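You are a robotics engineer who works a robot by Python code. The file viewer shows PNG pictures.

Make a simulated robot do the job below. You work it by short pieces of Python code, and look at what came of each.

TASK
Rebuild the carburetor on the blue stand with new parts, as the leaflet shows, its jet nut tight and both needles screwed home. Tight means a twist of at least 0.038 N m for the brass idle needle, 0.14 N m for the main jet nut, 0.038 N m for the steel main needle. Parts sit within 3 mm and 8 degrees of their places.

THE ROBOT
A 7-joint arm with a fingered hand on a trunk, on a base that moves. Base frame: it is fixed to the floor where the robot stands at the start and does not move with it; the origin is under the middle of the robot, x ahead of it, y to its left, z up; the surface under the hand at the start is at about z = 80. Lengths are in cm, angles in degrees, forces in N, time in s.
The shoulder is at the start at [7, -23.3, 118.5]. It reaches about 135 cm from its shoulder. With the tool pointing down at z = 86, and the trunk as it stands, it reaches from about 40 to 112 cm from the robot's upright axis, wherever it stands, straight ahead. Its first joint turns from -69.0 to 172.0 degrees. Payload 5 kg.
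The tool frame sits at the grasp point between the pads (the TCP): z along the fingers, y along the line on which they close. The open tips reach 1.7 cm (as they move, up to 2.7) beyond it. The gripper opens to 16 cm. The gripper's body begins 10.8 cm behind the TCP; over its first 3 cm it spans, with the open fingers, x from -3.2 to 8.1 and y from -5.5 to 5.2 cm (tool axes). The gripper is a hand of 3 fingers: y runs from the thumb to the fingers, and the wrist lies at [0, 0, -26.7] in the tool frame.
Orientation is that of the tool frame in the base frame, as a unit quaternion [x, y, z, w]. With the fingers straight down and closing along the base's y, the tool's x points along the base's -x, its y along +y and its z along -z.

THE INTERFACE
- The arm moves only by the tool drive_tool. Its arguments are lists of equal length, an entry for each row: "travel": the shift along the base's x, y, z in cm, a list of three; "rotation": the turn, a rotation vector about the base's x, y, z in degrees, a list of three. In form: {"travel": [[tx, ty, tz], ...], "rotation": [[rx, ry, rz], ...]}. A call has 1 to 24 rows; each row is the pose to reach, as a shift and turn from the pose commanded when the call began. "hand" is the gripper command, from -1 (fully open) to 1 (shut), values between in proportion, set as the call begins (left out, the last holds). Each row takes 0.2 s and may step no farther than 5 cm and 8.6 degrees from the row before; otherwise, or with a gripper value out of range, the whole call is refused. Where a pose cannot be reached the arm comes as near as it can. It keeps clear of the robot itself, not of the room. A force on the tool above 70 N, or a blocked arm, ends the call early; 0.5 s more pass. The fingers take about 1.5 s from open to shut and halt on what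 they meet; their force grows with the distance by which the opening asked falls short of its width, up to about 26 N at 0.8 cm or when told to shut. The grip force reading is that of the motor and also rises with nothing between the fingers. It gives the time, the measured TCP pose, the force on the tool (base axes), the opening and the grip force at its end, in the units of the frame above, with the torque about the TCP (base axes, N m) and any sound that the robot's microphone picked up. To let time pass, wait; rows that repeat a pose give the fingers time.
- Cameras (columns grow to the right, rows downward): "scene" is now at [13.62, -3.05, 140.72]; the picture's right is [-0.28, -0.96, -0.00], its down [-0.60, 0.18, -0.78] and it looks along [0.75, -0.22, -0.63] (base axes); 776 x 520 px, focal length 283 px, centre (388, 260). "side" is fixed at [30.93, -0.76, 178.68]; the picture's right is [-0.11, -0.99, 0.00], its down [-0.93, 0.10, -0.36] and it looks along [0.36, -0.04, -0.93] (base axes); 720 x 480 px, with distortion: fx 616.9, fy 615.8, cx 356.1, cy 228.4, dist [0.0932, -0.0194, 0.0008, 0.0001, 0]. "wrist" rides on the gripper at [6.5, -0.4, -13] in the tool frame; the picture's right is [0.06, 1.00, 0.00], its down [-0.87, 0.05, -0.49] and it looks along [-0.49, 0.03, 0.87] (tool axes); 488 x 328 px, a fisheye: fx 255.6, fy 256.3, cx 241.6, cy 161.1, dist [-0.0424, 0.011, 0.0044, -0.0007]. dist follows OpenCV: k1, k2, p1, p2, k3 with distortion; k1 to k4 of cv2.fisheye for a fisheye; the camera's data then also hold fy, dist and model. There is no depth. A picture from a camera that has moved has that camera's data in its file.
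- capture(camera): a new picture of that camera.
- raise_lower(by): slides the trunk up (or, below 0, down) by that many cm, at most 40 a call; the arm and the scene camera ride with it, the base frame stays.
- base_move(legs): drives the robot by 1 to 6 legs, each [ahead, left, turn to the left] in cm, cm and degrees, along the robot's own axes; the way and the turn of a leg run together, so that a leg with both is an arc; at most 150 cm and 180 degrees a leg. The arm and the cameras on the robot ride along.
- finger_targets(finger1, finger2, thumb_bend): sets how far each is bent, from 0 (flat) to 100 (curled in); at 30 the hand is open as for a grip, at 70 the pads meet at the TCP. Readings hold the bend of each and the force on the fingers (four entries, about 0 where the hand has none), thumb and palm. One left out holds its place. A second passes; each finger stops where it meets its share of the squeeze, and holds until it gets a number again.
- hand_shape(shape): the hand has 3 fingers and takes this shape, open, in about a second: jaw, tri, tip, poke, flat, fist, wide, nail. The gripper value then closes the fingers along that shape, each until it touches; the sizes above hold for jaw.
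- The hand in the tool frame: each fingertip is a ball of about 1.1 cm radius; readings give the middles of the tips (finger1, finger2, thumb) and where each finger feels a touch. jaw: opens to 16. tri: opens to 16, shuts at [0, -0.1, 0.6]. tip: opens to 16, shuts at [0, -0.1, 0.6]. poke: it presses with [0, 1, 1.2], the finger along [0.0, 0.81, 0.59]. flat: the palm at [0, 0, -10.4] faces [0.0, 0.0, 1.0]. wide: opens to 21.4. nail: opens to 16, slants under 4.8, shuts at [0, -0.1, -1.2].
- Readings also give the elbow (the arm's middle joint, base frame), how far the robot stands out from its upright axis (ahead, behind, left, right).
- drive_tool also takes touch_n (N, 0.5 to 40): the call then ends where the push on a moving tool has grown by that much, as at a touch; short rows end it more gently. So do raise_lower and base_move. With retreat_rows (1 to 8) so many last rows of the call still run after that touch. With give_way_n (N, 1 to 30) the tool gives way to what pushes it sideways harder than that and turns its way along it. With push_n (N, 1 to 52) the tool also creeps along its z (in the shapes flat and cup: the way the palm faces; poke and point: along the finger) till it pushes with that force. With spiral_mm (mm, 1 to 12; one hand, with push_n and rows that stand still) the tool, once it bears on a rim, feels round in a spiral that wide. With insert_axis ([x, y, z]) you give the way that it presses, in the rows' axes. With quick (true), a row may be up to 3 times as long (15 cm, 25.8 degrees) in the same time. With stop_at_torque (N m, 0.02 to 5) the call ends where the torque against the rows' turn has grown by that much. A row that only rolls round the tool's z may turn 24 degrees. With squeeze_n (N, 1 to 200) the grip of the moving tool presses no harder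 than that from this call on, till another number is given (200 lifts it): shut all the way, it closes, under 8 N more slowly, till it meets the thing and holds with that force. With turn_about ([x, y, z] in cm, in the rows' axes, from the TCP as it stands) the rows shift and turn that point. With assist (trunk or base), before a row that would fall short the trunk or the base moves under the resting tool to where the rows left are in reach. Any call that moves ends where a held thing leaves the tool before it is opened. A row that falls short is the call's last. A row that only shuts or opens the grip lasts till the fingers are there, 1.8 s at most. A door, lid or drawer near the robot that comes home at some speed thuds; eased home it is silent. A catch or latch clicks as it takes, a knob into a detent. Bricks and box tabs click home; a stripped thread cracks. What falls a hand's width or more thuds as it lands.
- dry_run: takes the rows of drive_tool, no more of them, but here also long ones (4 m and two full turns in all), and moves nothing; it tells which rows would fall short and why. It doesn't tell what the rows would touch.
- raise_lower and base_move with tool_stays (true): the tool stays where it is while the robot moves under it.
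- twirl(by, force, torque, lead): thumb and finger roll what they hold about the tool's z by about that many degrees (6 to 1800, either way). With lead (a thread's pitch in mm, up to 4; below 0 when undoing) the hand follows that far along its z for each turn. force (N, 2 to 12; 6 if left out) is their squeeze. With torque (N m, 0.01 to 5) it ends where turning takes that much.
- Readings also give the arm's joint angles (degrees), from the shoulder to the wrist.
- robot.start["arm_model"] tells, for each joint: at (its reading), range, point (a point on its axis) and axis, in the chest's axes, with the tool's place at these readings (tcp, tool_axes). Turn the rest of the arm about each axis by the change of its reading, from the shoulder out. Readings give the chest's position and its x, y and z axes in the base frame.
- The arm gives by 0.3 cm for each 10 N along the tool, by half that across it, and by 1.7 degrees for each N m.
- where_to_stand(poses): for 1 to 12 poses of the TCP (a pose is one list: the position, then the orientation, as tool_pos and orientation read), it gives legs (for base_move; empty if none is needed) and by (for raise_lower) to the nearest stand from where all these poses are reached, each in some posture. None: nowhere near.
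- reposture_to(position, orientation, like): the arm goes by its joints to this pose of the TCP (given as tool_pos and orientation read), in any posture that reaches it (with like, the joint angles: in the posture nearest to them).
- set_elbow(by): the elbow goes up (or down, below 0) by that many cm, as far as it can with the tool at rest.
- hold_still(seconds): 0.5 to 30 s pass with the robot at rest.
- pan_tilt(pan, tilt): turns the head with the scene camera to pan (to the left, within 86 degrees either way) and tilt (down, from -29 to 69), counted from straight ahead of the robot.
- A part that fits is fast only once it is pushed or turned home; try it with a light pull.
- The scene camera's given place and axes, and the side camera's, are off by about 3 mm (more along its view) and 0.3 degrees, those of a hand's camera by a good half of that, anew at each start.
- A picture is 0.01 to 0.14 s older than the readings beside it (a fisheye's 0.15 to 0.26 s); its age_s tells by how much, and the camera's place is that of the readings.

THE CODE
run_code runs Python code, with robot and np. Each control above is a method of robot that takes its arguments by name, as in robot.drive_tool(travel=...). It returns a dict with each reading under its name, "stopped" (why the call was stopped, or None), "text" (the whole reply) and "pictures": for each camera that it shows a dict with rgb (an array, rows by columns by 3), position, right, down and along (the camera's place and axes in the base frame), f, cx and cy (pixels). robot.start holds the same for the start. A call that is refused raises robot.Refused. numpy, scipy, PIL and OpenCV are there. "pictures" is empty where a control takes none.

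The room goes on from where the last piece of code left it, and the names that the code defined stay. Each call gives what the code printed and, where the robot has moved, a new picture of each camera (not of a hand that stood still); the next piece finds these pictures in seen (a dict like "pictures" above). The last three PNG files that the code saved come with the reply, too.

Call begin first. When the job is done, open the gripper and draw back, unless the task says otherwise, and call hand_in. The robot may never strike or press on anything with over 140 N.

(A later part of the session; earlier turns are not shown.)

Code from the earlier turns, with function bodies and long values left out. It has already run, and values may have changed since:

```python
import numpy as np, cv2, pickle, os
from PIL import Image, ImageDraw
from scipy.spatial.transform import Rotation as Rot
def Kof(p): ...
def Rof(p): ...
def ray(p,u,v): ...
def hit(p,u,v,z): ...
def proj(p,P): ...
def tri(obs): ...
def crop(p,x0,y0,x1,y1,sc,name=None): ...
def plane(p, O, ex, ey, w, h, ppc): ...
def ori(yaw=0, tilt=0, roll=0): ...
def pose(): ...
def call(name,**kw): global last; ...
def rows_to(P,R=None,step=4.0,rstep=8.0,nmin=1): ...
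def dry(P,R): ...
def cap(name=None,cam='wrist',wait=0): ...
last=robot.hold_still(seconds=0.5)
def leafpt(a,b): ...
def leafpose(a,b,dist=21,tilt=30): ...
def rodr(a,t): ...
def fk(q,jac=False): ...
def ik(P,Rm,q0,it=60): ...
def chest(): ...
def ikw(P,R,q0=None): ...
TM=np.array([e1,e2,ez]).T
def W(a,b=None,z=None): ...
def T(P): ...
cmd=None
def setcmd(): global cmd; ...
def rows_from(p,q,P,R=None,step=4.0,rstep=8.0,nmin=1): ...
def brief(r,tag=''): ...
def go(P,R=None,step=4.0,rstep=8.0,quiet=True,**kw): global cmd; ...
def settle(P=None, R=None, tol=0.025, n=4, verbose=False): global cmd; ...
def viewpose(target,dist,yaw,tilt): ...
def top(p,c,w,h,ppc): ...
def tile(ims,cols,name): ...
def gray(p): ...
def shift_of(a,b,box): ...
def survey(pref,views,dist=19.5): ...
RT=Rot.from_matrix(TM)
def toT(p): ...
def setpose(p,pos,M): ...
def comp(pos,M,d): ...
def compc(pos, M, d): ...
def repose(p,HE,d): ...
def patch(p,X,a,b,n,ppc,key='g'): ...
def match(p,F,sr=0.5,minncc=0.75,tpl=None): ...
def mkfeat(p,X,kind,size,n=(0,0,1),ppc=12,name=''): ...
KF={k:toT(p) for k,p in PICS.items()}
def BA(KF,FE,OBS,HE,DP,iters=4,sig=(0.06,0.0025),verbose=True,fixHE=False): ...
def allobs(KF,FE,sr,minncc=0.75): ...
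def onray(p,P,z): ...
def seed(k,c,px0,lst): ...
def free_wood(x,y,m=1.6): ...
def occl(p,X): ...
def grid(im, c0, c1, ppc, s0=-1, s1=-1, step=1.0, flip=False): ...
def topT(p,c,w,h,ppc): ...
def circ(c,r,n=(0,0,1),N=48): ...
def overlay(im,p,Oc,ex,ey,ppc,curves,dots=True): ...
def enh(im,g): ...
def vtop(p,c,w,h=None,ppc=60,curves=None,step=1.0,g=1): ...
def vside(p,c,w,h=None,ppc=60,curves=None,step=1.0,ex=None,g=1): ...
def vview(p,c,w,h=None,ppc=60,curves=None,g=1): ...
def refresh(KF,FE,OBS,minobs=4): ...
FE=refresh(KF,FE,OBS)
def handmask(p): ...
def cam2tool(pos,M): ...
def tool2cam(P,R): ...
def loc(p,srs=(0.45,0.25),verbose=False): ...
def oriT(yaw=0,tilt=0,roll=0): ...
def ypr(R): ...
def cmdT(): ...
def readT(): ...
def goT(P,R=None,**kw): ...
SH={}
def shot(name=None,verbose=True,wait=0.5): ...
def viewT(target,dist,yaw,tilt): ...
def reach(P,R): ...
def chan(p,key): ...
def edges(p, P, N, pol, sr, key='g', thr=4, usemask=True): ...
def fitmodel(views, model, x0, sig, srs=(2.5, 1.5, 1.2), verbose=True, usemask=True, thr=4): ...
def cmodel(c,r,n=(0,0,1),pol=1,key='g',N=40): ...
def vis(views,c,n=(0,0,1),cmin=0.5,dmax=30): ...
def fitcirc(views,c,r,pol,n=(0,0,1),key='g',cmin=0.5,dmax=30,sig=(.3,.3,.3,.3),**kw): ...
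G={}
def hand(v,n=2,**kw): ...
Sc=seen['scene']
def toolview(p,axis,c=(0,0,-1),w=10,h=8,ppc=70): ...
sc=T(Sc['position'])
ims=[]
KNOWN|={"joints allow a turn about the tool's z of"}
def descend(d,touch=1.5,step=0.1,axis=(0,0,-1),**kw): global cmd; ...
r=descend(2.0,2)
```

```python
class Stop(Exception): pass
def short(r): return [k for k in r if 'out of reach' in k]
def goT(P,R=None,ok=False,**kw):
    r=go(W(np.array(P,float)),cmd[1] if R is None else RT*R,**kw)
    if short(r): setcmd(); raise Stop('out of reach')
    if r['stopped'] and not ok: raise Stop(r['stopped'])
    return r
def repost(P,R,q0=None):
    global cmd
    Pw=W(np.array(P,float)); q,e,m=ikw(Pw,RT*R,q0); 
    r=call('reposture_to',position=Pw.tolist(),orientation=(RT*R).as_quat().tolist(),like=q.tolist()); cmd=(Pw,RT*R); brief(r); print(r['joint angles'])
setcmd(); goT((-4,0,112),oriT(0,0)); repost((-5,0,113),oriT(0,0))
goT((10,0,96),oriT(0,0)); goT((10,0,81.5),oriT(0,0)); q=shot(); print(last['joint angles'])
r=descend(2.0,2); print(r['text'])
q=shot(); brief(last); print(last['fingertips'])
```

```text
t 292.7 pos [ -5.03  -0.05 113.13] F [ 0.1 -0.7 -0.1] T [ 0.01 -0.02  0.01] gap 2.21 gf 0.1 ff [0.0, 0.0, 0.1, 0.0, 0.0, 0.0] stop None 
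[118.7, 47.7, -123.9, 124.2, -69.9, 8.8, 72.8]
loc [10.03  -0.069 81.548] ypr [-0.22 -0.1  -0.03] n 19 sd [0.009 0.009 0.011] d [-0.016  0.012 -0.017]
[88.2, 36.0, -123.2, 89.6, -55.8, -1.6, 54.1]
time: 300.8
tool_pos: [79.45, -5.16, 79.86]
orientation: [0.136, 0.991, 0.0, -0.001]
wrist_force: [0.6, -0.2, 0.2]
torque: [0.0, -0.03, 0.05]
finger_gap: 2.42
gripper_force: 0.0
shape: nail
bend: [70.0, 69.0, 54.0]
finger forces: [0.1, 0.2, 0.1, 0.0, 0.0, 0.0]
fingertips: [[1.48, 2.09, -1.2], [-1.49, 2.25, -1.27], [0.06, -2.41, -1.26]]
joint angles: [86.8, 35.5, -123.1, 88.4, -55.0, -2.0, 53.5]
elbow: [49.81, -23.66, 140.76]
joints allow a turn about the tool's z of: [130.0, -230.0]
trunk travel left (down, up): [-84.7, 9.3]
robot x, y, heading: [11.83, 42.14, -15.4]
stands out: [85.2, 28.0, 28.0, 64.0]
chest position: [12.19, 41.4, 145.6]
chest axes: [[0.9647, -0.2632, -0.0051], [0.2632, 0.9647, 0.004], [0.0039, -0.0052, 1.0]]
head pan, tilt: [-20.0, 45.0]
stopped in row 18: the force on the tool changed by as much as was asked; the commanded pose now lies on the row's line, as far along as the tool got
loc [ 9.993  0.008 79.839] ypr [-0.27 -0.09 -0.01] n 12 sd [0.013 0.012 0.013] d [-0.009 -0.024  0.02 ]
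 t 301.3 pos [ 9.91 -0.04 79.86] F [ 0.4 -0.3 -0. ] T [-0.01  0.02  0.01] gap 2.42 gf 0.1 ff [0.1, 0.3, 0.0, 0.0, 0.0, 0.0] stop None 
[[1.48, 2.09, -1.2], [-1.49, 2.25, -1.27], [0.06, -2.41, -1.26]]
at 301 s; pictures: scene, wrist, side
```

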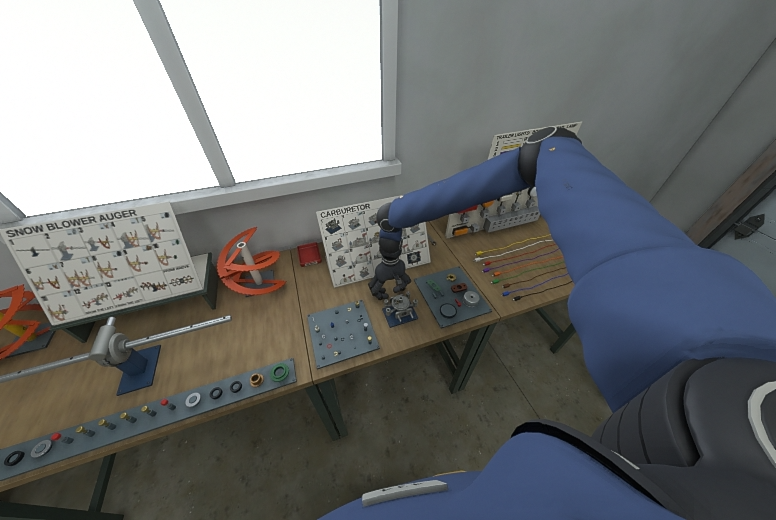

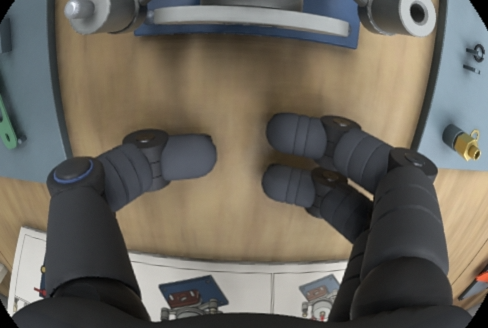

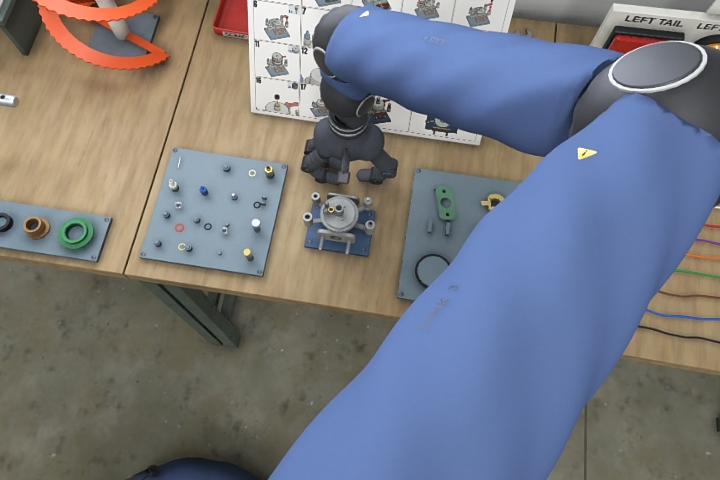

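```python
def still(n=3,**kw):
    r=call('drive_tool',travel=[[0,0,0]]*n,rotation=[[0,0,0]]*n,**kw)
    if 'push_n' in kw or r['stopped']: setcmd()
    return r
def fb(r,tag=''):
    brief(r,tag); print('     tips',r['fingertips'],r['bend'])
r=still(6,push_n=3); fb(r); q=shot()
for v in(0.8,0.85,0.9,0.95):
    r=still(4,push_n=3,hand=v); fb(r,v)
r=still(6,push_n=6); fb(r); q=shot()
goT((10,0,83),oriT(0,0)); fb(last)
```

```text
t 302.7 pos [ 9.99  0.1  79.82] F [ 0.2 -0.5  2.8] T [ 0.   -0.01  0.03] gap 2.38 gf 0.1 ff [1.4, 1.7, 0.0, 0.1, 1.6, 0.0] stop None {'touch': [[1.5, 1.77, -0.12], [-1.56, 1.78, -0.05], [-0.03, -2.42, -0.19]]}
     tips [[1.48, 2.09, -1.2], [-1.49, 2.25, -1.15], [0.06, -2.41, -1.26]] [70.0, 70.0, 55.0]
loc [10.016  0.09  79.853] ypr [-0.24 -0.06  0.05] n 11 sd [0.013 0.014 0.014] d [-0.022 -0.033 -0.012]
0.8 t 304.7 pos [ 9.96  0.09 79.7 ] F [-0.4  0.4  1.7] T [ 0.03 -0.02  0.03] gap 1.79 gf 5.2 ff [0.3, 0.4, 0.0, 0.0, 0.6, 0.1] stop stopped in row 4: the held thing left the tool; the commanded pose is now the measured one {'touch': [None, [-1.52, 1.78, -0.18], [-0.03, -1.88, -0.16]], 'stopped in row 4': 'the held thing left the tool; the commanded pose is now the measured one'}
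     tips [[1.45, 1.9, -1.34], [-1.48, 1.78, -1.34], [-0.06, -1.92, -1.41]] [71.0, 72.0, 57.0]
0.85 t 306.4 pos [ 9.94  0.17 79.76] F [-0.4  0.2  3.5] T [ 0.02 -0.01  0.01] gap 1.17 gf 2.2 ff [1.1, 1.3, 0.1, 0.0, 0.4, 0.0] stop None {'touch': [[1.53, 1.57, -0.28], [-1.49, 1.5, -0.27], [-0.04, -1.52, -0.36]]}
     tips [[1.42, 1.62, -1.29], [-1.49, 1.52, -1.2], [-0.09, -1.49, -1.52]] [72.0, 73.0, 59.0]
0.9 t 307.4 pos [ 9.97  0.12 79.75] F [-0.3  0.4  3.2] T [ 0.01 -0.03  0.06] gap 0.86 gf 4.3 ff [0.6, 0.7, 0.1, 0.1, 1.6, 0.0] stop None {'touch': [[1.53, 1.38, -0.29], [-1.46, 1.31, -0.34], [-0.04, -1.31, -0.33]]}
     tips [[1.45, 1.36, -1.35], [-1.48, 1.33, -1.28], [-0.02, -1.3, -1.46]] [73.0, 73.0, 86.0]
0.95 t 308.7 pos [ 9.97  0.18 79.71] F [ 0.2 -0.2  2.8] T [ 0.04 -0.05  0.  ] gap 0.56 gf 5.2 ff [0.3, 2.5, 0.1, 0.0, 1.2, 0.1] stop None {'touch': [None, [-1.54, 1.11, -0.27], [0.04, -1.19, -0.29]]}
     tips [[1.52, 1.31, -1.39], [-1.54, 1.08, -1.26], [0.04, -1.21, -1.55]] [74.0, 74.0, 86.0]
 t 310.2 pos [ 9.98  0.17 79.72] F [-0.7  1.   5.9] T [0.05 0.01 0.  ] gap 0.48 gf 2.3 ff [2.5, 2.3, 0.0, 0.1, 2.4, 0.0] stop None {'touch': [[1.51, 1.29, -0.31], [-1.53, 1.14, -0.31], [-0.05, -1.21, -0.34]]}
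     tips [[1.49, 1.19, -1.34], [-1.54, 1.08, -1.26], [0.04, -1.21, -1.55]] [74.0, 74.0, 86.0]
loc [10.064  0.104 79.674] ypr [-0.2  -0.03  0.07] n 7 sd [0.018 0.02  0.023] d [-0.024  0.024  0.002]
 t 311.6 pos [10.02 -0.19 82.21] F [-0.   0.1  0.3] T [-0.02  0.03  0.  ] gap 0.4 gf 0.2 ff [0.0, 0.0, 0.0, 0.0, 0.0, 0.0] stop stopped in row 1: the held thing left the tool; the commanded pose is now the measured one {'stopped in row 1': 'the held thing left the tool; the commanded pose is now the measured one'}
   err [ 0.016 -0.185 -0.79 ] 0.23
Traceback (most recent call last):
  File "code30", line 12, in <module>
    goT((10,0,83),oriT(0,0)); fb(last)
    ~~~^^^^^^^^^^^^^^^^^^^^^
  File "code29", line 7, in goT
    if r['stopped'] and not ok: raise Stop(r['stopped'])
                                ^^^^^^^^^^^^^^^^^^^^^^^^
Stop: stopped in row 1: the held thing left the tool; the commanded pose is now the measured one
at 312 s; pictures: scene, wrist, side
```

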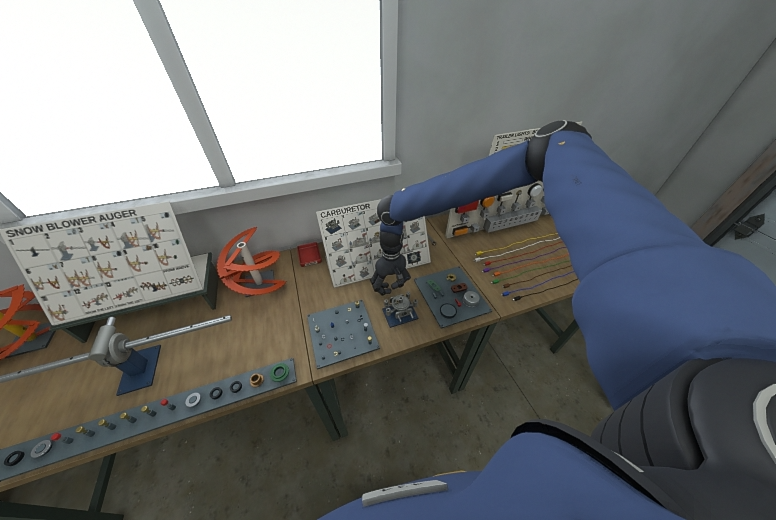

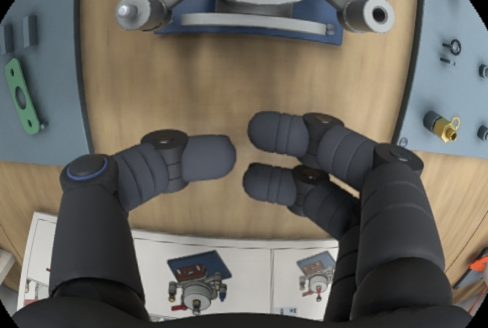

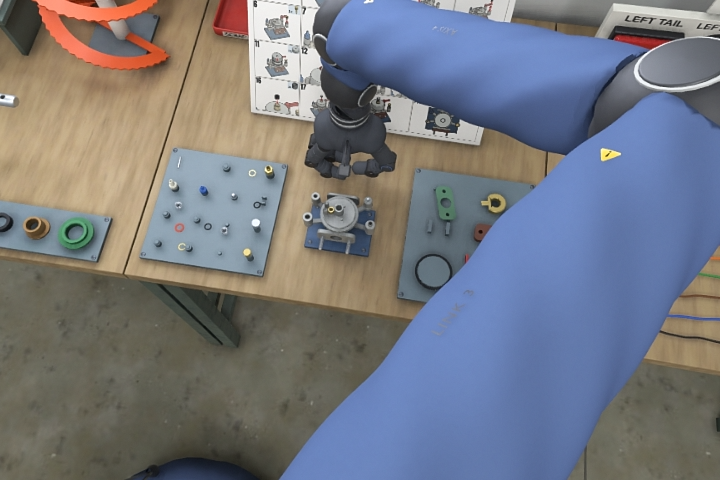

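```python
def rel(d,rv=(0,0,0),**kw):
    global cmd
    d=TM@np.array(d,float); rv=TM@np.array(rv,float)
    r=call('drive_tool',travel=[d.tolist()],rotation=[rv.tolist()],**kw)
    cmd=(cmd[0]+d,Rot.from_rotvec(rv,degrees=True)*cmd[1])
    if r['stopped'] or short(r): setcmd()
    return r
def touched(r): return 'touch' in r or max(r['finger forces'])>0.35
def creep(axis,maxd,step=0.08):
    for i in range(int(round(maxd/step))):
        r=rel(np.array(axis)*step)
        if touched(r): return True
    return False
def servo(P,R,tol=0.04,n=3,verbose=False,name=None):
    # bring the true pose (by picture) to P,R; keeps cmd as the believed pose
    global cmd
    P=np.array(P,float); goT(P,R)
    for i in range(n+1):
        q=shot(name,verbose=False); d=P-q['true'][0]; rv=(R*q['true'][1].inv()).as_rotvec(degrees=True)
        if verbose: print('  servo',d,rv.round(2),q['nf'])
        if (np.abs(d).max()<tol and np.abs(rv).max()<0.5) or i==n: break
        if np.abs(d).max()>0.8: raise Stop(f'servo far off {d}')
        rel(d*0.85,rv*(np.abs(rv).max()>0.3)); cmd=(W(P),RT*R)
    return q
hand(0.7); goT((10,0,92),oriT(0,0))
pin=np.array([2.87,-4.235,87.49]); R=oriT(-45,0)
goT(pin+[0,0,4],R)
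for xo,yo in[(0,1.8),(0.5,1.8),(0.8,1.7),(1.5,1.3),(1.5,1.0),(0,-1.5),(0,-1.2),(0.9,-1.9)]:
    P=pin-R.apply([xo,yo,0]); goT(P+[0,0,0.9],R); q=servo(P+[0,0,0.3],R)
    t=creep((0,0,-1),0.85,0.07); q=shot(verbose=False)
    print((xo,yo),t,'pin top in tool',q['true'][1].inv().apply(pin-q['true'][0]).round(2),last.get('touch'),last['finger forces'][:5],last['fingertips'])
    goT(P+[0,0,0.9],R)
goT(pin+[0,0,4],R)
```

```text
(0, 1.8) False pin top in tool [ 0.    1.8  -0.53] None [0.2, 0.1, 0.0, 0.0, 0.1] [[1.48, 2.35, -1.15], [-1.54, 2.17, -1.15], [0.0, -2.41, -1.36]]
(0.5, 1.8) False pin top in tool [ 0.49  1.78 -0.49] None [0.0, 0.0, 0.0, 0.0, 0.0] [[1.48, 2.35, -1.15], [-1.54, 2.17, -1.15], [0.0, -2.41, -1.36]]
(0.8, 1.7) True pin top in tool [ 0.87  1.59 -0.06] [[0.84, 1.59, -0.23], None, None] [1.0, 0.2, 0.0, 0.0, 0.0] [[1.43, 2.21, -1.17], [-1.54, 2.17, -1.15], [0.0, -2.41, -1.36]]
(1.5, 1.3) True pin top in tool [ 1.53  1.41 -0.38] [[1.5, 1.63, -0.42], None, None] [0.8, 0.1, 0.0, 0.0, 0.1] [[1.57, 2.27, -1.19], [-1.54, 2.17, -1.15], [0.0, -2.41, -1.36]]
(1.5, 1.0) False pin top in tool [ 1.43  0.97 -0.52] None [0.0, 0.0, 0.0, 0.0, 0.0] [[1.45, 2.2, -1.23], [-1.54, 2.17, -1.15], [0.0, -2.41, -1.36]]
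(0, -1.5) True pin top in tool [ 0.1  -1.45 -0.12] [None, None, [0.11, -1.55, -0.22]] [0.1, 0.0, 0.1, 0.0, 2.3] [[1.45, 2.2, -1.23], [-1.54, 2.17, -1.15], [0.05, -2.34, -1.32]]
(0, -1.2) False pin top in tool [ 0.01 -1.18 -0.58] None [0.0, 0.0, 0.0, 0.0, 0.2] [[1.45, 2.2, -1.23], [-1.54, 2.17, -1.15], [0.05, -2.34, -1.32]]
(0.9, -1.9) True pin top in tool [ 0.91 -1.83 -0.13] [None, None, [0.71, -1.81, -0.24]] [0.0, 0.0, 0.1, 0.0, 1.8] [[1.45, 2.2, -1.23], [-1.54, 2.17, -1.15], [-0.02, -2.46, -1.28]]
at 395 s; pictures: scene, wrist, side
```

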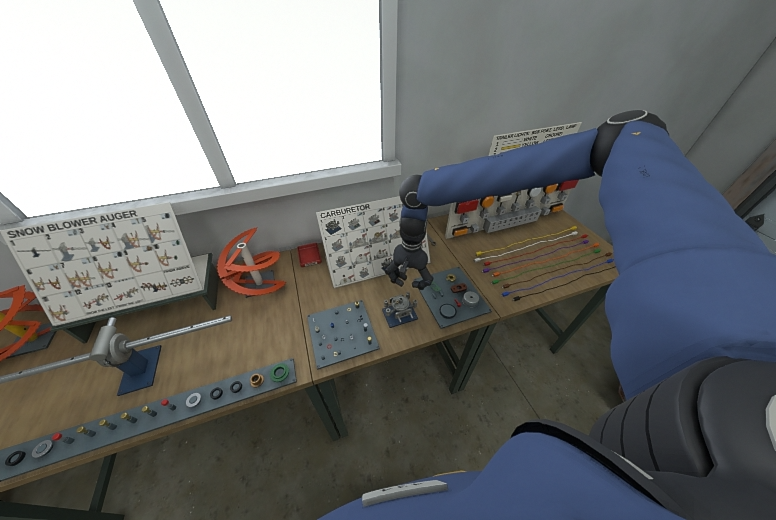

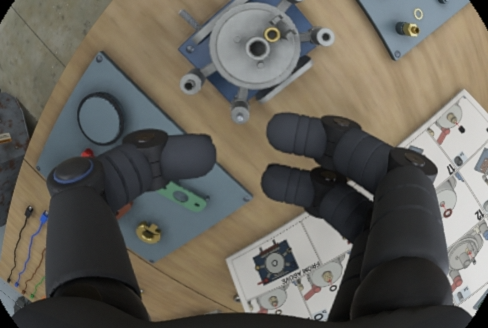

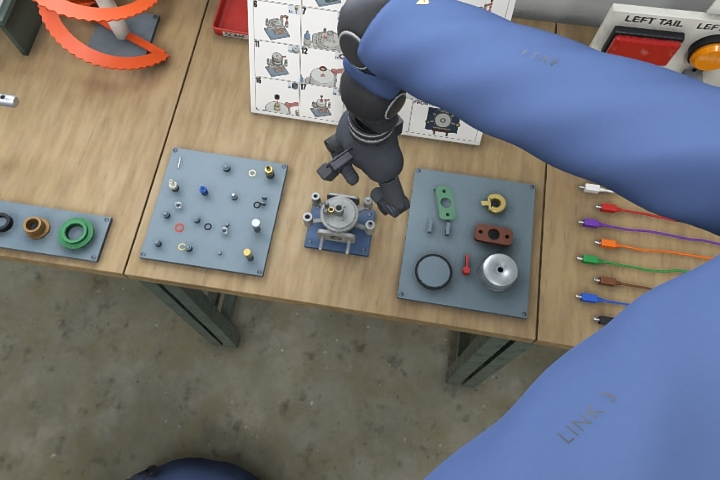

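```python
BV=[KF[k] for k in KF if k[0]=='B']
for nm,c,r,pol,key in[('g0',(9.11,-16.68,81.4),.3,1,'grn'),('g1',(4.81,-17.76,81.4),.3,1,'grn'),('gc',(6.96,-17.22,81.4),.95,1,'grn'),('s0',(2.19,-23.41,82.3),.3,1,'R'),('s1',(2.06,-27.83,82.3),.3,1,'R'),('sc',(2.13,-25.6,82.3),.95,1,'red'),('bowlh',(-4.25,-26.96,83.35),.45,1,'g'),('ringi',(-5.75,-16.54,81.9),2.6,-1,'g'),('ringo',(-5.75,-16.54,81.9),2.95,1,'g')]:
    print(nm,end=''); G[nm]=fitcirc(BV,c,r,pol,key=key)
tile([vview(KF[k],(6,-17,81.2),11,8,60,g=0.8) for k in('B2','B11','B12','B3')]+[vview(KF[k],(2,-25.6,82),11,8,60,g=0.7) for k in('B2','B11')],2,'a.png')
```

```text
g0  fit [  9.08  -16.689  81.385   0.285] n 400 med 0.17
g1  fit [  4.825 -17.767  81.37    0.296] n 520 med 0.14
gc  fit [  6.962 -17.215  81.344   0.973] n 467 med 0.36
s0  fit [  2.175 -23.43   82.304   0.309] n 520 med 0.11
s1  fit [  2.033 -27.821  82.304   0.315] n 520 med 0.1
sc  fit [  2.104 -25.622  82.289   0.961] n 518 med 0.14
bowlh  fit [ -4.274 -26.95   83.343   0.439] n 520 med 0.14
ringi  fit [ -5.85  -16.53   82.05    2.615] n 484 med 0.16
ringo  fit [ -5.848 -16.548  81.86    3.069] n 428 med 0.18
at 395 s; pictures: a.png
```

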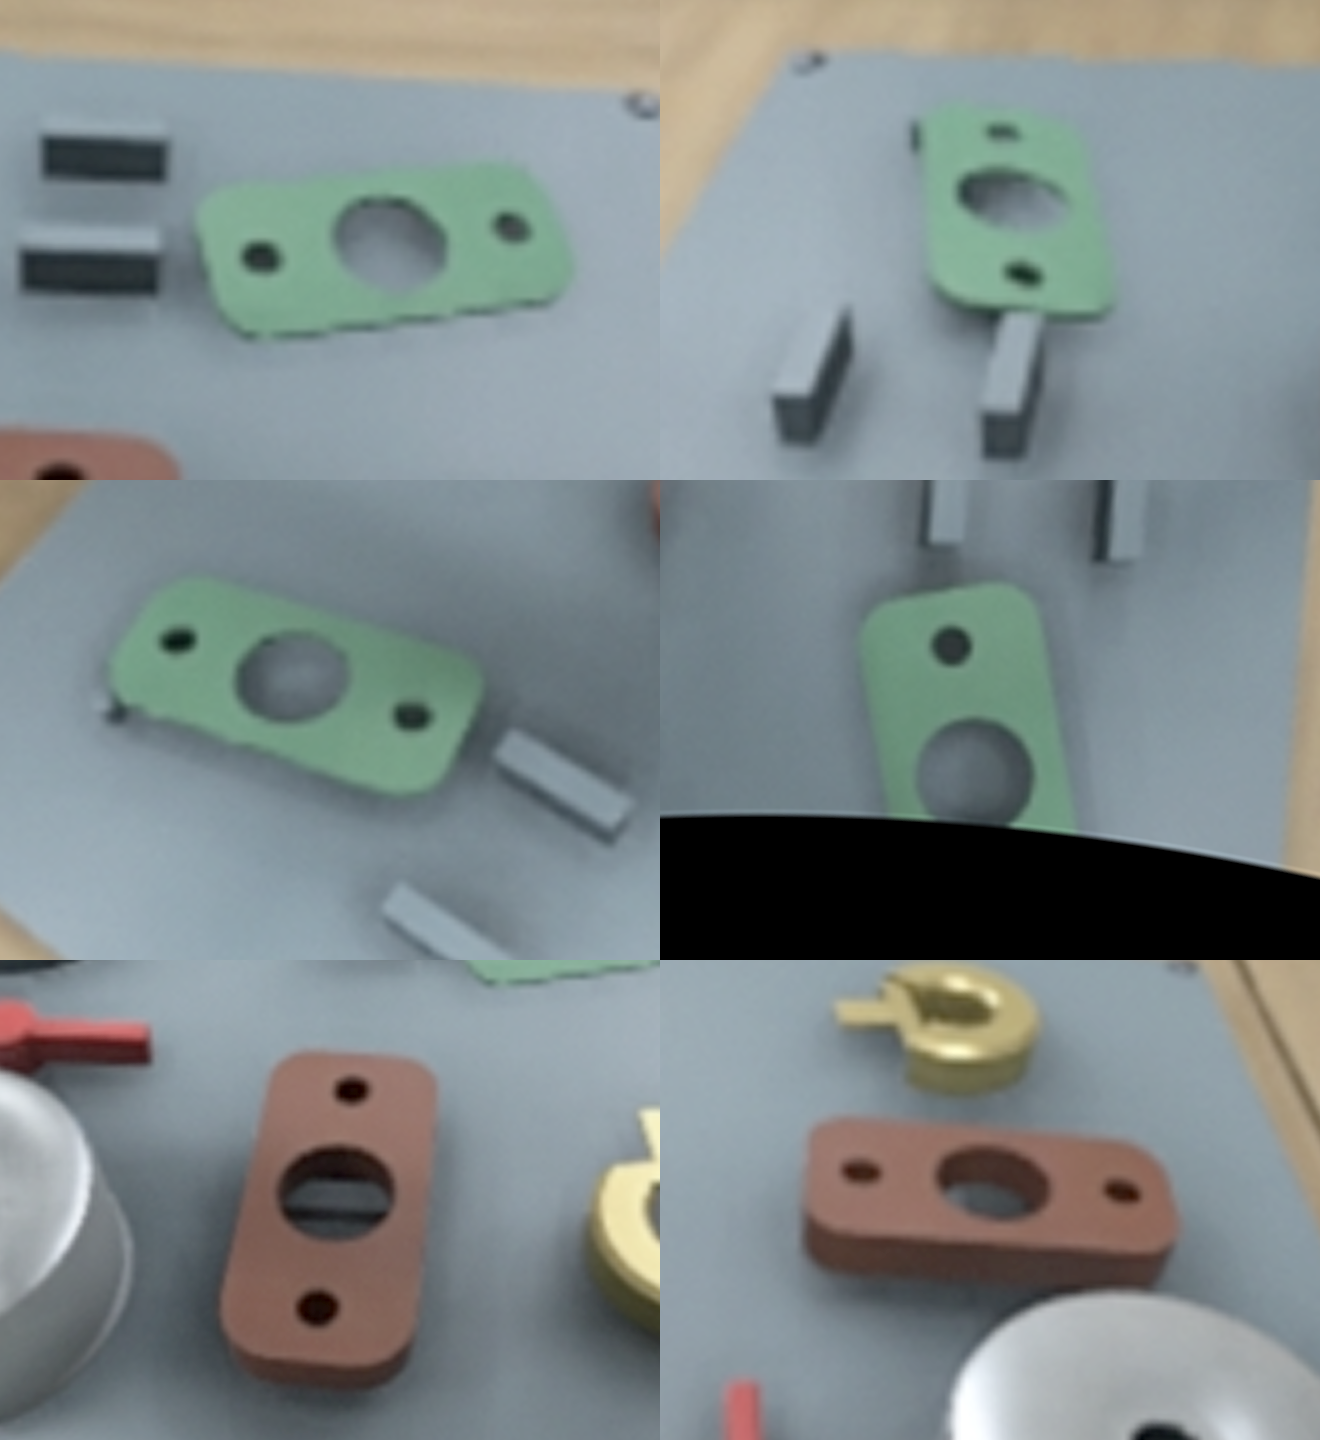

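```python
lib9 = r'''
def rrect(L,Wd,rc):
    # outline in the x-y plane (x long), with outward normals
    P=[];N=[]
    a=L/2-rc;b=Wd/2-rc
    for k,(sx,sy) in enumerate([(1,1),(-1,1),(-1,-1),(1,-1)]):
        for t in np.linspace(0,np.pi/2,7)+k*np.pi/2:
            n=np.array([np.cos(t),np.sin(t),0]); P.append([sx*a,sy*b,0]+rc*n); N.append(n)
        nx,ny=[(-1,1),(-1,-1),(1,-1),(1,1)][k]
        for s_ in np.linspace(0,1,20 if k%2==0 else 8)[1:-1]:
            P.append(np.array([sx*a+(nx-sx)*a*s_,sy*b+(ny-sy)*b*s_,0])+rc*n); N.append(n)
    return np.array(P),np.array(N)
def flange_model(c,R,L=6.1,Wd=3.0,rc=0.8,key='grn',rh=0.3,p=None,thick=0):
    P,N=rrect(L,Wd,rc); P=c+R.apply(P); N=R.apply(N); n=R.apply([0,0,1])
    if thick and p is not None:
        P=P-thick*n*((N@(p['position']-c))>0)[:,None]
    out=[(P,N,-1,key)]
    for s_ in(-2.2,2.2): out.append(cmodel(c+R.apply([s_,0,0]),rh,n,1,key if key=='grn' else 'R',20))
    out.append(cmodel(c,0.965,n,1,key,36))
    return out
def curves_of(m): return [np.vstack([a[0],a[0][:1]]) for a in m]
'''
open('lib9.py','w').write(lib9); exec(lib9)
def eul(x): return Rot.from_euler('ZYX',x,degrees=True)
V=vis(BV,(7,-17.2,81.4))
xg=fitmodel(V,lambda x,p:flange_model(x[:3],eul(x[3:6]),*x[6:9]),[6.96,-17.22,81.37,14.2,0,0,6.1,3,.8],[.3,.3,.3,5,5,5,.3,.3,.3])
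V=vis(BV,(2.1,-25.6,82.3))
xs=fitmodel(V,lambda x,p:flange_model(x[:3],eul(x[3:6]),*x[6:9],key='red',p=p,thick=x[9]),[2.1,-25.62,82.3,88.2,0,0,6.1,3,.8,.8],[.3,.3,.3,5,5,5,.3,.3,.3,.3])
tile([vside(KF['B2'],(2.1,-18.45,81.5),6,4,90,ex=(1,0,0),g=.8,step=.5),vside(KF['B11'],(1.05,-16.7,81.5),6,4,90,ex=(0,-1,0),g=.8,step=.5),vtop(KF['B10'],(2.1,-16.7,81.7),6,4,90,step=.5),
      vtop(KF['C12'],(-5,0,84.9),6,4,90,step=.5),vside(SH['D1'],(-6.0,0,84.9),6,4,90,ex=(0,-1,0),step=.5),vside(KF['C8'],(-5,-2.24,84.9),6,4,90,ex=(1,0,0),step=.5)],3,'a.png')
for y,t in[(180,-90),(0,90)]:
    for j7 in(110,-110): print(y,t,ikw(W(-6,0,84.9),ori(y,t),[28,63,-87,128,37,-60,j7]))
```

```text
fit [  6.952 -17.225  81.365  14.225   0.01   13.153   6.234   3.017   0.886] n 1760 med 0.12
  fit [  2.104 -25.622  82.303  88.131  -0.047   0.056   6.171   2.991   0.864   0.847] n 1955 med 0.15
180 -90 (array([-12.793,  39.418, -45.335, 109.335,  52.586,  -1.811, 114.654]), np.float64(1.0324871214137905e-15), np.float64(31.414103232378302))
180 -90 (array([  25.742,   47.305, -102.978,  106.728,   84.   ,  -20.427, -172.   ]), np.float64(1.1196085775103564), np.float64(0.0))
0 90 (array([ -9.135,  41.868, -51.47 , 108.964,  57.27 ,  -3.459, -63.748]), np.float64(9.146173524900498e-16), np.float64(26.72962033031532))
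0 90 (array([-11.106,  40.627, -48.21 , 109.163,  54.829,  -2.583, -64.571]), np.float64(1.3345916505297254e-15), np.float64(29.17119141733737))
at 395 s; pictures: a.png
```

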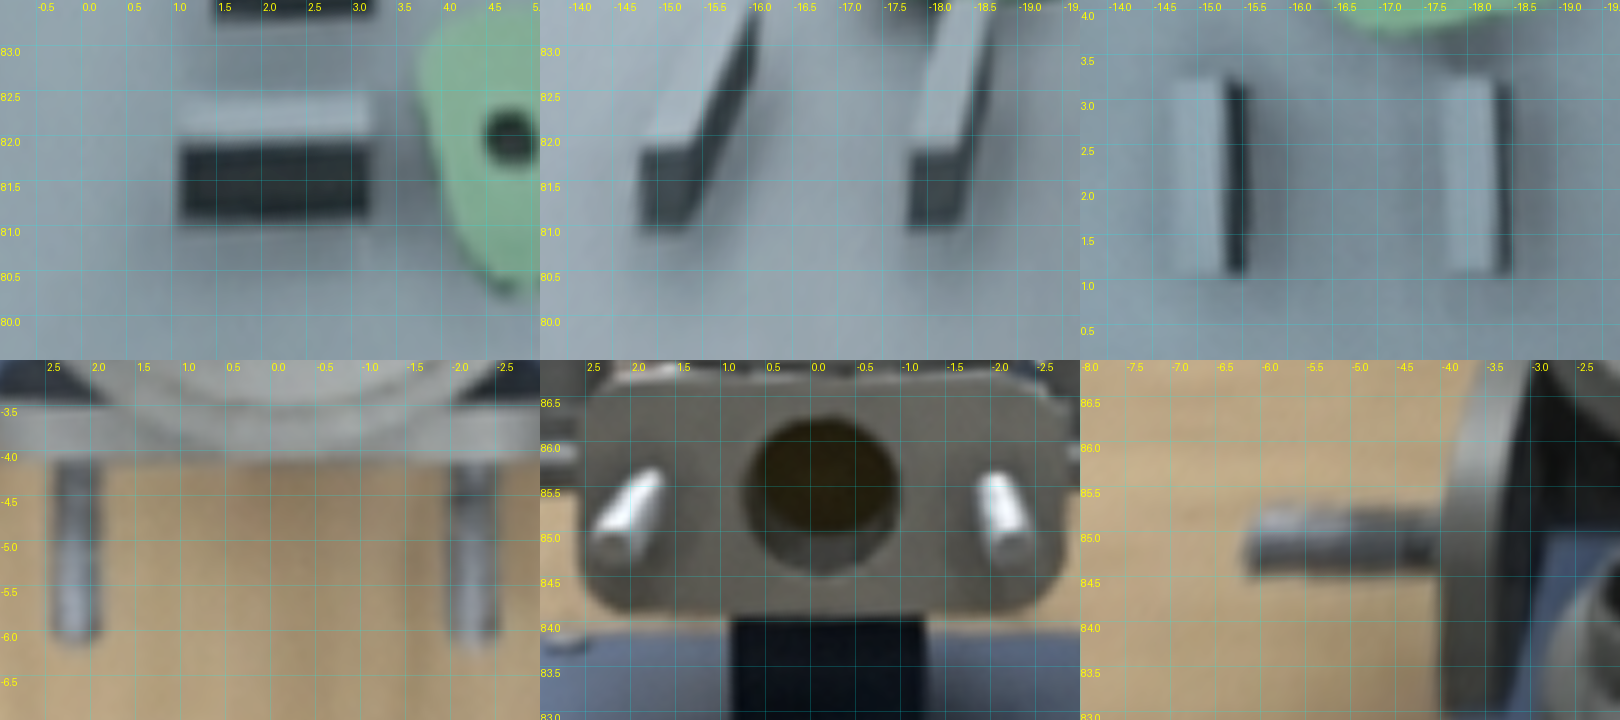

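```python
tile([vtop(KF['B4'],(7.8,-25.3,82.3),6,5,80,step=.5,g=1.2),vside(KF['B11'],(7.8,-25.3,82.0),6,5,80,ex=(0,-1,0),step=.5),vside(KF['B2'],(7.8,-25.6,82.0),6,5,80,ex=(1,0,0),step=.5),
      vtop(KF['B7'],(-3.5,-21.9,82.2),6,5,80,step=.5),vside(KF['B2'],(-3.5,-21.9,82),6,5,80,ex=(1,0,0),step=.5),vside(KF['B11'],(-4.5,-21.9,82),6,5,80,ex=(0,-1,0),step=.5)],3,'a.png')
for nm,c,r,pol,key in[('lever',(-4.7,-21.9,82.3),.6,-1,'red')]:
    print(nm,end=''); G[nm]=fitcirc(BV,c,r,pol,key=key,cmin=0.8)
```

```text
lever  fit [ -4.704 -21.83   81.919   0.614] n 389 med 0.15
at 395 s; pictures: a.png
```

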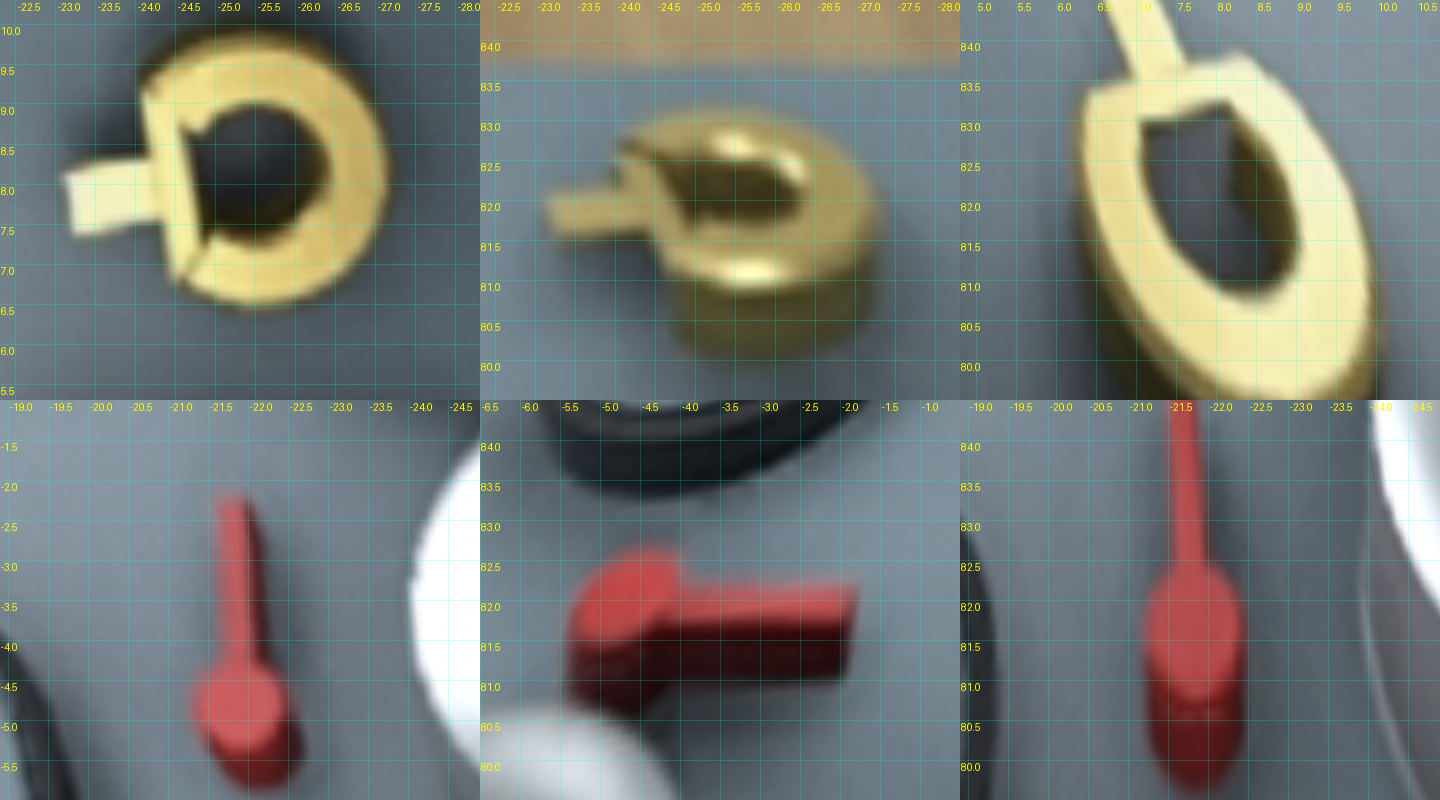

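```python
def gapv(g): return 1-g/8.
def hand(v,n=2,**kw):
    r=call('drive_tool',travel=[[0,0,0]]*n,rotation=[[0,0,0]]*n,hand=float(v),**kw)
    if r['stopped']: setcmd()
    return r
def off(*names):
    for F in FE:
        if F['name'] in names: F['off']=True
def wv(q,name='a.png',c=(0,0,0),w=10,h=8,ppc=70,curves=None,g=0.8):
    P,R=q['true']; im=vview(q,P+R.apply(c),w,h,ppc,curves,g)
    if name: Image.fromarray(im).save(name)
    return im
hand(gapv(3.2))
R=oriT(14.2,0); gc=np.array([6.952,-17.225,80.8])
P=gc-R.apply([-0.15,-0.25,0])
goT(P+[0,0,12],R); goT(P+[0,0,3],R); q=servo(P+[0,0,1.2],R,verbose=True); fb(last)
i1=wv(q,None,w=14,h=8,ppc=55)
t=creep((0,0,-1),1.5,0.1); q=shot(); fb(last)
tile([i1,wv(q,None,w=14,h=8,ppc=55)],2,'a.png')
```

```text
servo [-0.024 -0.057  0.018] [0.02 0.08 0.32] 17
  servo [-0.039  0.08  -0.019] [-0.07  0.05 -0.18] 20
  servo [ 0.048 -0.029 -0.049] [-0.05  0.07 -0.19] 17
  servo [ 0.05  -0.031 -0.043] [-0.06  0.07 -0.2 ] 19
 t 404.2 pos [  6.73 -17.05  82.15] F [-0.1  0.2  0.1] T [-0.03 -0.01 -0.01] gap 2.99 gf 0.0 ff [0.0, 0.1, 0.0, 0.0, 0.0, 0.1] stop None 
     tips [[1.5, 2.62, -1.16], [-1.43, 2.59, -1.24], [-0.03, -2.77, -1.33]] [67.0, 67.0, 52.0]
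loc [  6.692 -16.993  80.756] ypr [14.43  0.06  0.08] n 16 sd [0.006 0.006 0.009] d [-0.058  0.009 -0.027]
 t 411.2 pos [  6.58 -16.84  80.72] F [-0.5 -0.2  0.8] T [0.   0.02 0.03] gap 3.0 gf 0.0 ff [1.0, 0.5, 0.1, 0.0, 0.0, 0.0] stop None {'touch': [[1.57, 2.05, -0.05], [-1.31, 2.03, -0.1], None]}
     tips [[1.5, 2.62, -1.16], [-1.43, 2.59, -1.24], [-0.03, -2.77, -1.33]] [67.0, 67.0, 52.0]
at 411 s; pictures: scene, wrist, side, a.png
```

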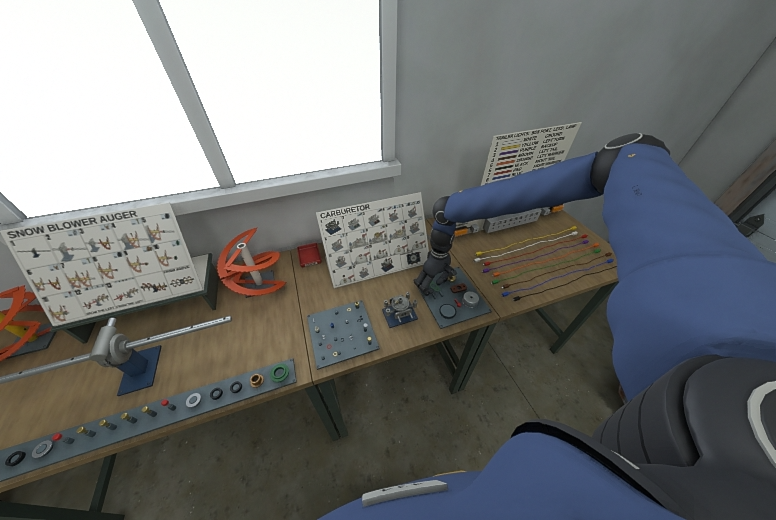

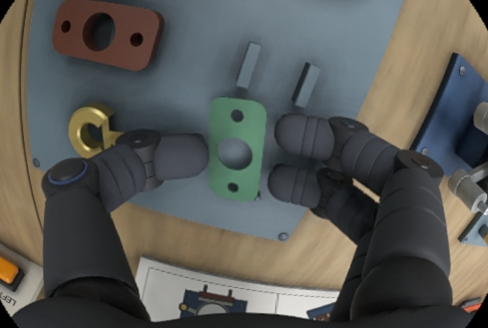

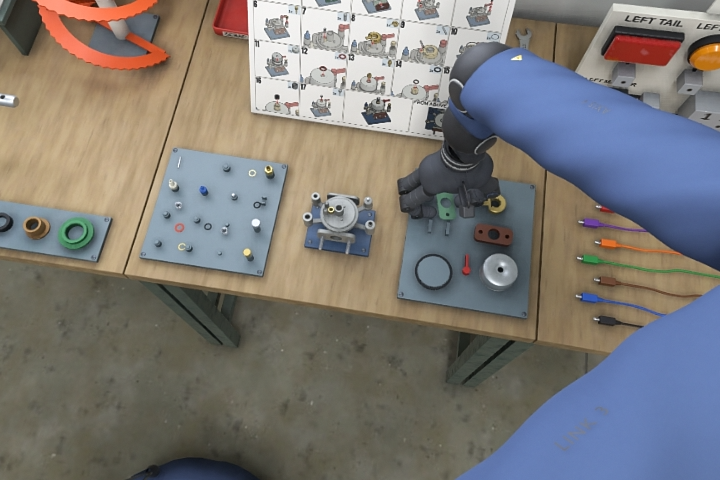

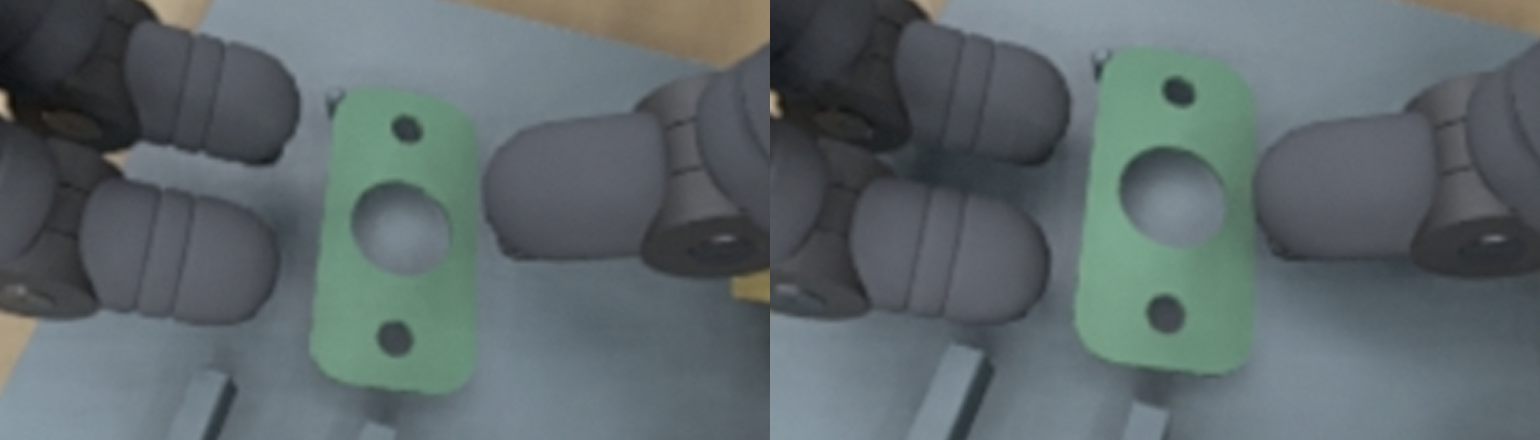

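```python
r=still(4,push_n=3); fb(r)
r=still(10,push_n=3,hand=1,squeeze_n=5); fb(r); q1=shot()
r=rel((0,0,0.4)); fb(r); r=rel((0,0,0.8)); fb(r); q=shot('g_lift'); fb(last)
def fitflange(q,c,Rf,key='grn',sig=(.4,.4,.4,6,6,6),srs=(4,2.5,1.5,1.2),thick=0,**kw):
    x=fitmodel([q],lambda x,p:flange_model(c+x[:3],Rot.from_rotvec(x[3:],degrees=True)*Rf,6.2,3.0,0.87,key=key,p=p,thick=thick),np.zeros(6),sig,srs,**kw)
    return c+x[:3],Rot.from_rotvec(x[3:],degrees=True)*Rf
def intool(q,c,Rf): return q['true'][1].inv().apply(c-q['true'][0]),q['true'][1].inv()*Rf
def outtool(PR,c,Rf): return PR[0]+PR[1].apply(c),PR[1]*Rf
c,Rf=fitflange(q1,xg[:3],eul(xg[3:6])); print(c,Rf.as_euler('ZYX',degrees=True))
c,Rf=outtool(q['true'],*intool(q1,c,Rf)); c,Rf=fitflange(q,c,Rf); print(c,Rf.as_euler('ZYX',degrees=True),intool(q,c,Rf)[0])
tile([wv(q1,None,w=14,h=8,ppc=55),wv(q,None,w=14,h=8,ppc=55,curves=curves_of(flange_model(c,Rf,6.2,3,.87)))],2,'a.png')
```

```text
t 412.3 pos [  6.64 -17.03  80.83] F [-0.5  0.2  2.6] T [0.09 0.01 0.  ] gap 3.28 gf 0.1 ff [2.2, 1.7, 0.0, 0.0, 0.0, 0.0] stop None {'touch': [[1.59, 1.98, -0.19], [-1.45, 2.05, -0.11], None]}
     tips [[1.51, 2.7, -1.25], [-1.55, 2.73, -1.14], [-0.03, -2.77, -1.33]] [67.0, 67.0, 52.0]
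 t 414.6 pos [  6.61 -17.01  80.8 ] F [ 0.1 -0.   2.6] T [-0.06 -0.01  0.02] gap 2.33 gf 4.7 ff [2.1, 2.2, 0.1, 0.0, 6.0, 0.0] stop None {'touch': [[1.51, 1.3, -0.92], [-1.48, 1.21, -0.94], [-0.01, -1.87, -0.17]]}
     tips [[1.43, 2.11, -1.16], [-1.55, 2.11, -1.19], [-0.02, -2.4, -1.24]] [70.0, 70.0, 54.0]
loc [  6.699 -17.028  80.725] ypr [14.42  0.08 -0.01] n 16 sd [0.007 0.007 0.009] d [-0.082 -0.014  0.034]
 t 415.6 pos [  6.69 -16.96  80.86] F [-0.1  0.4 -0.3] T [-0.01  0.01  0.  ] gap 2.27 gf 5.3 ff [1.9, 1.8, 0.0, 0.0, 3.6, 0.0] stop None {'touch': [[1.47, 1.18, -1.06], [-1.42, 1.18, -0.94], [-0.03, -1.72, -0.2]]}
     tips [[1.43, 2.11, -1.16], [-1.55, 2.11, -1.19], [-0.02, -2.4, -1.24]] [70.0, 70.0, 54.0]
 t 416.3 pos [  6.68 -17.11  81.92] F [0.5 0.1 0.6] T [-0.03  0.03 -0.02] gap 2.27 gf 5.3 ff [1.8, 1.7, 0.1, 0.0, 3.6, 0.0] stop None {'touch': [[1.51, 1.21, -1.01], [-1.52, 1.16, -0.97], [-0.01, -1.69, -0.16]]}
     tips [[1.43, 2.11, -1.16], [-1.55, 2.11, -1.19], [-0.02, -2.4, -1.24]] [70.0, 70.0, 54.0]
loc [  6.742 -17.066  81.768] ypr [14.4   0.08  0.07] n 15 sd [0.008 0.008 0.01 ] d [ 0.007 -0.039  0.082]
 t 416.8 pos [  6.69 -17.1   81.92] F [ 0.  -0.2  0.1] T [-0.02 -0.04  0.01] gap 2.27 gf 4.8 ff [1.8, 1.8, 0.0, 0.0, 3.6, 0.0] stop None {'touch': [[1.45, 1.16, -1.0], [-1.5, 1.18, -1.0], [-0.09, -1.67, -0.17]]}
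     tips [[1.43, 2.11, -1.16], [-1.55, 2.11, -1.19], [-0.02, -2.4, -1.24]] [70.0, 70.0, 54.0]
  fit [-0.108  0.025  0.173  1.52   1.191  0.264] n 116 med 0.13
[  6.844 -17.201  81.537] [14.502  0.787 14.921]
  fit [-0.017 -0.02   0.024  0.447  0.379 -0.089] n 112 med 0.14
[  6.87  -17.26   82.604] [14.406  1.047 15.53 ] [-0.077 -0.219 -0.836]
at 417 s; pictures: scene, wrist, side, a.png
```

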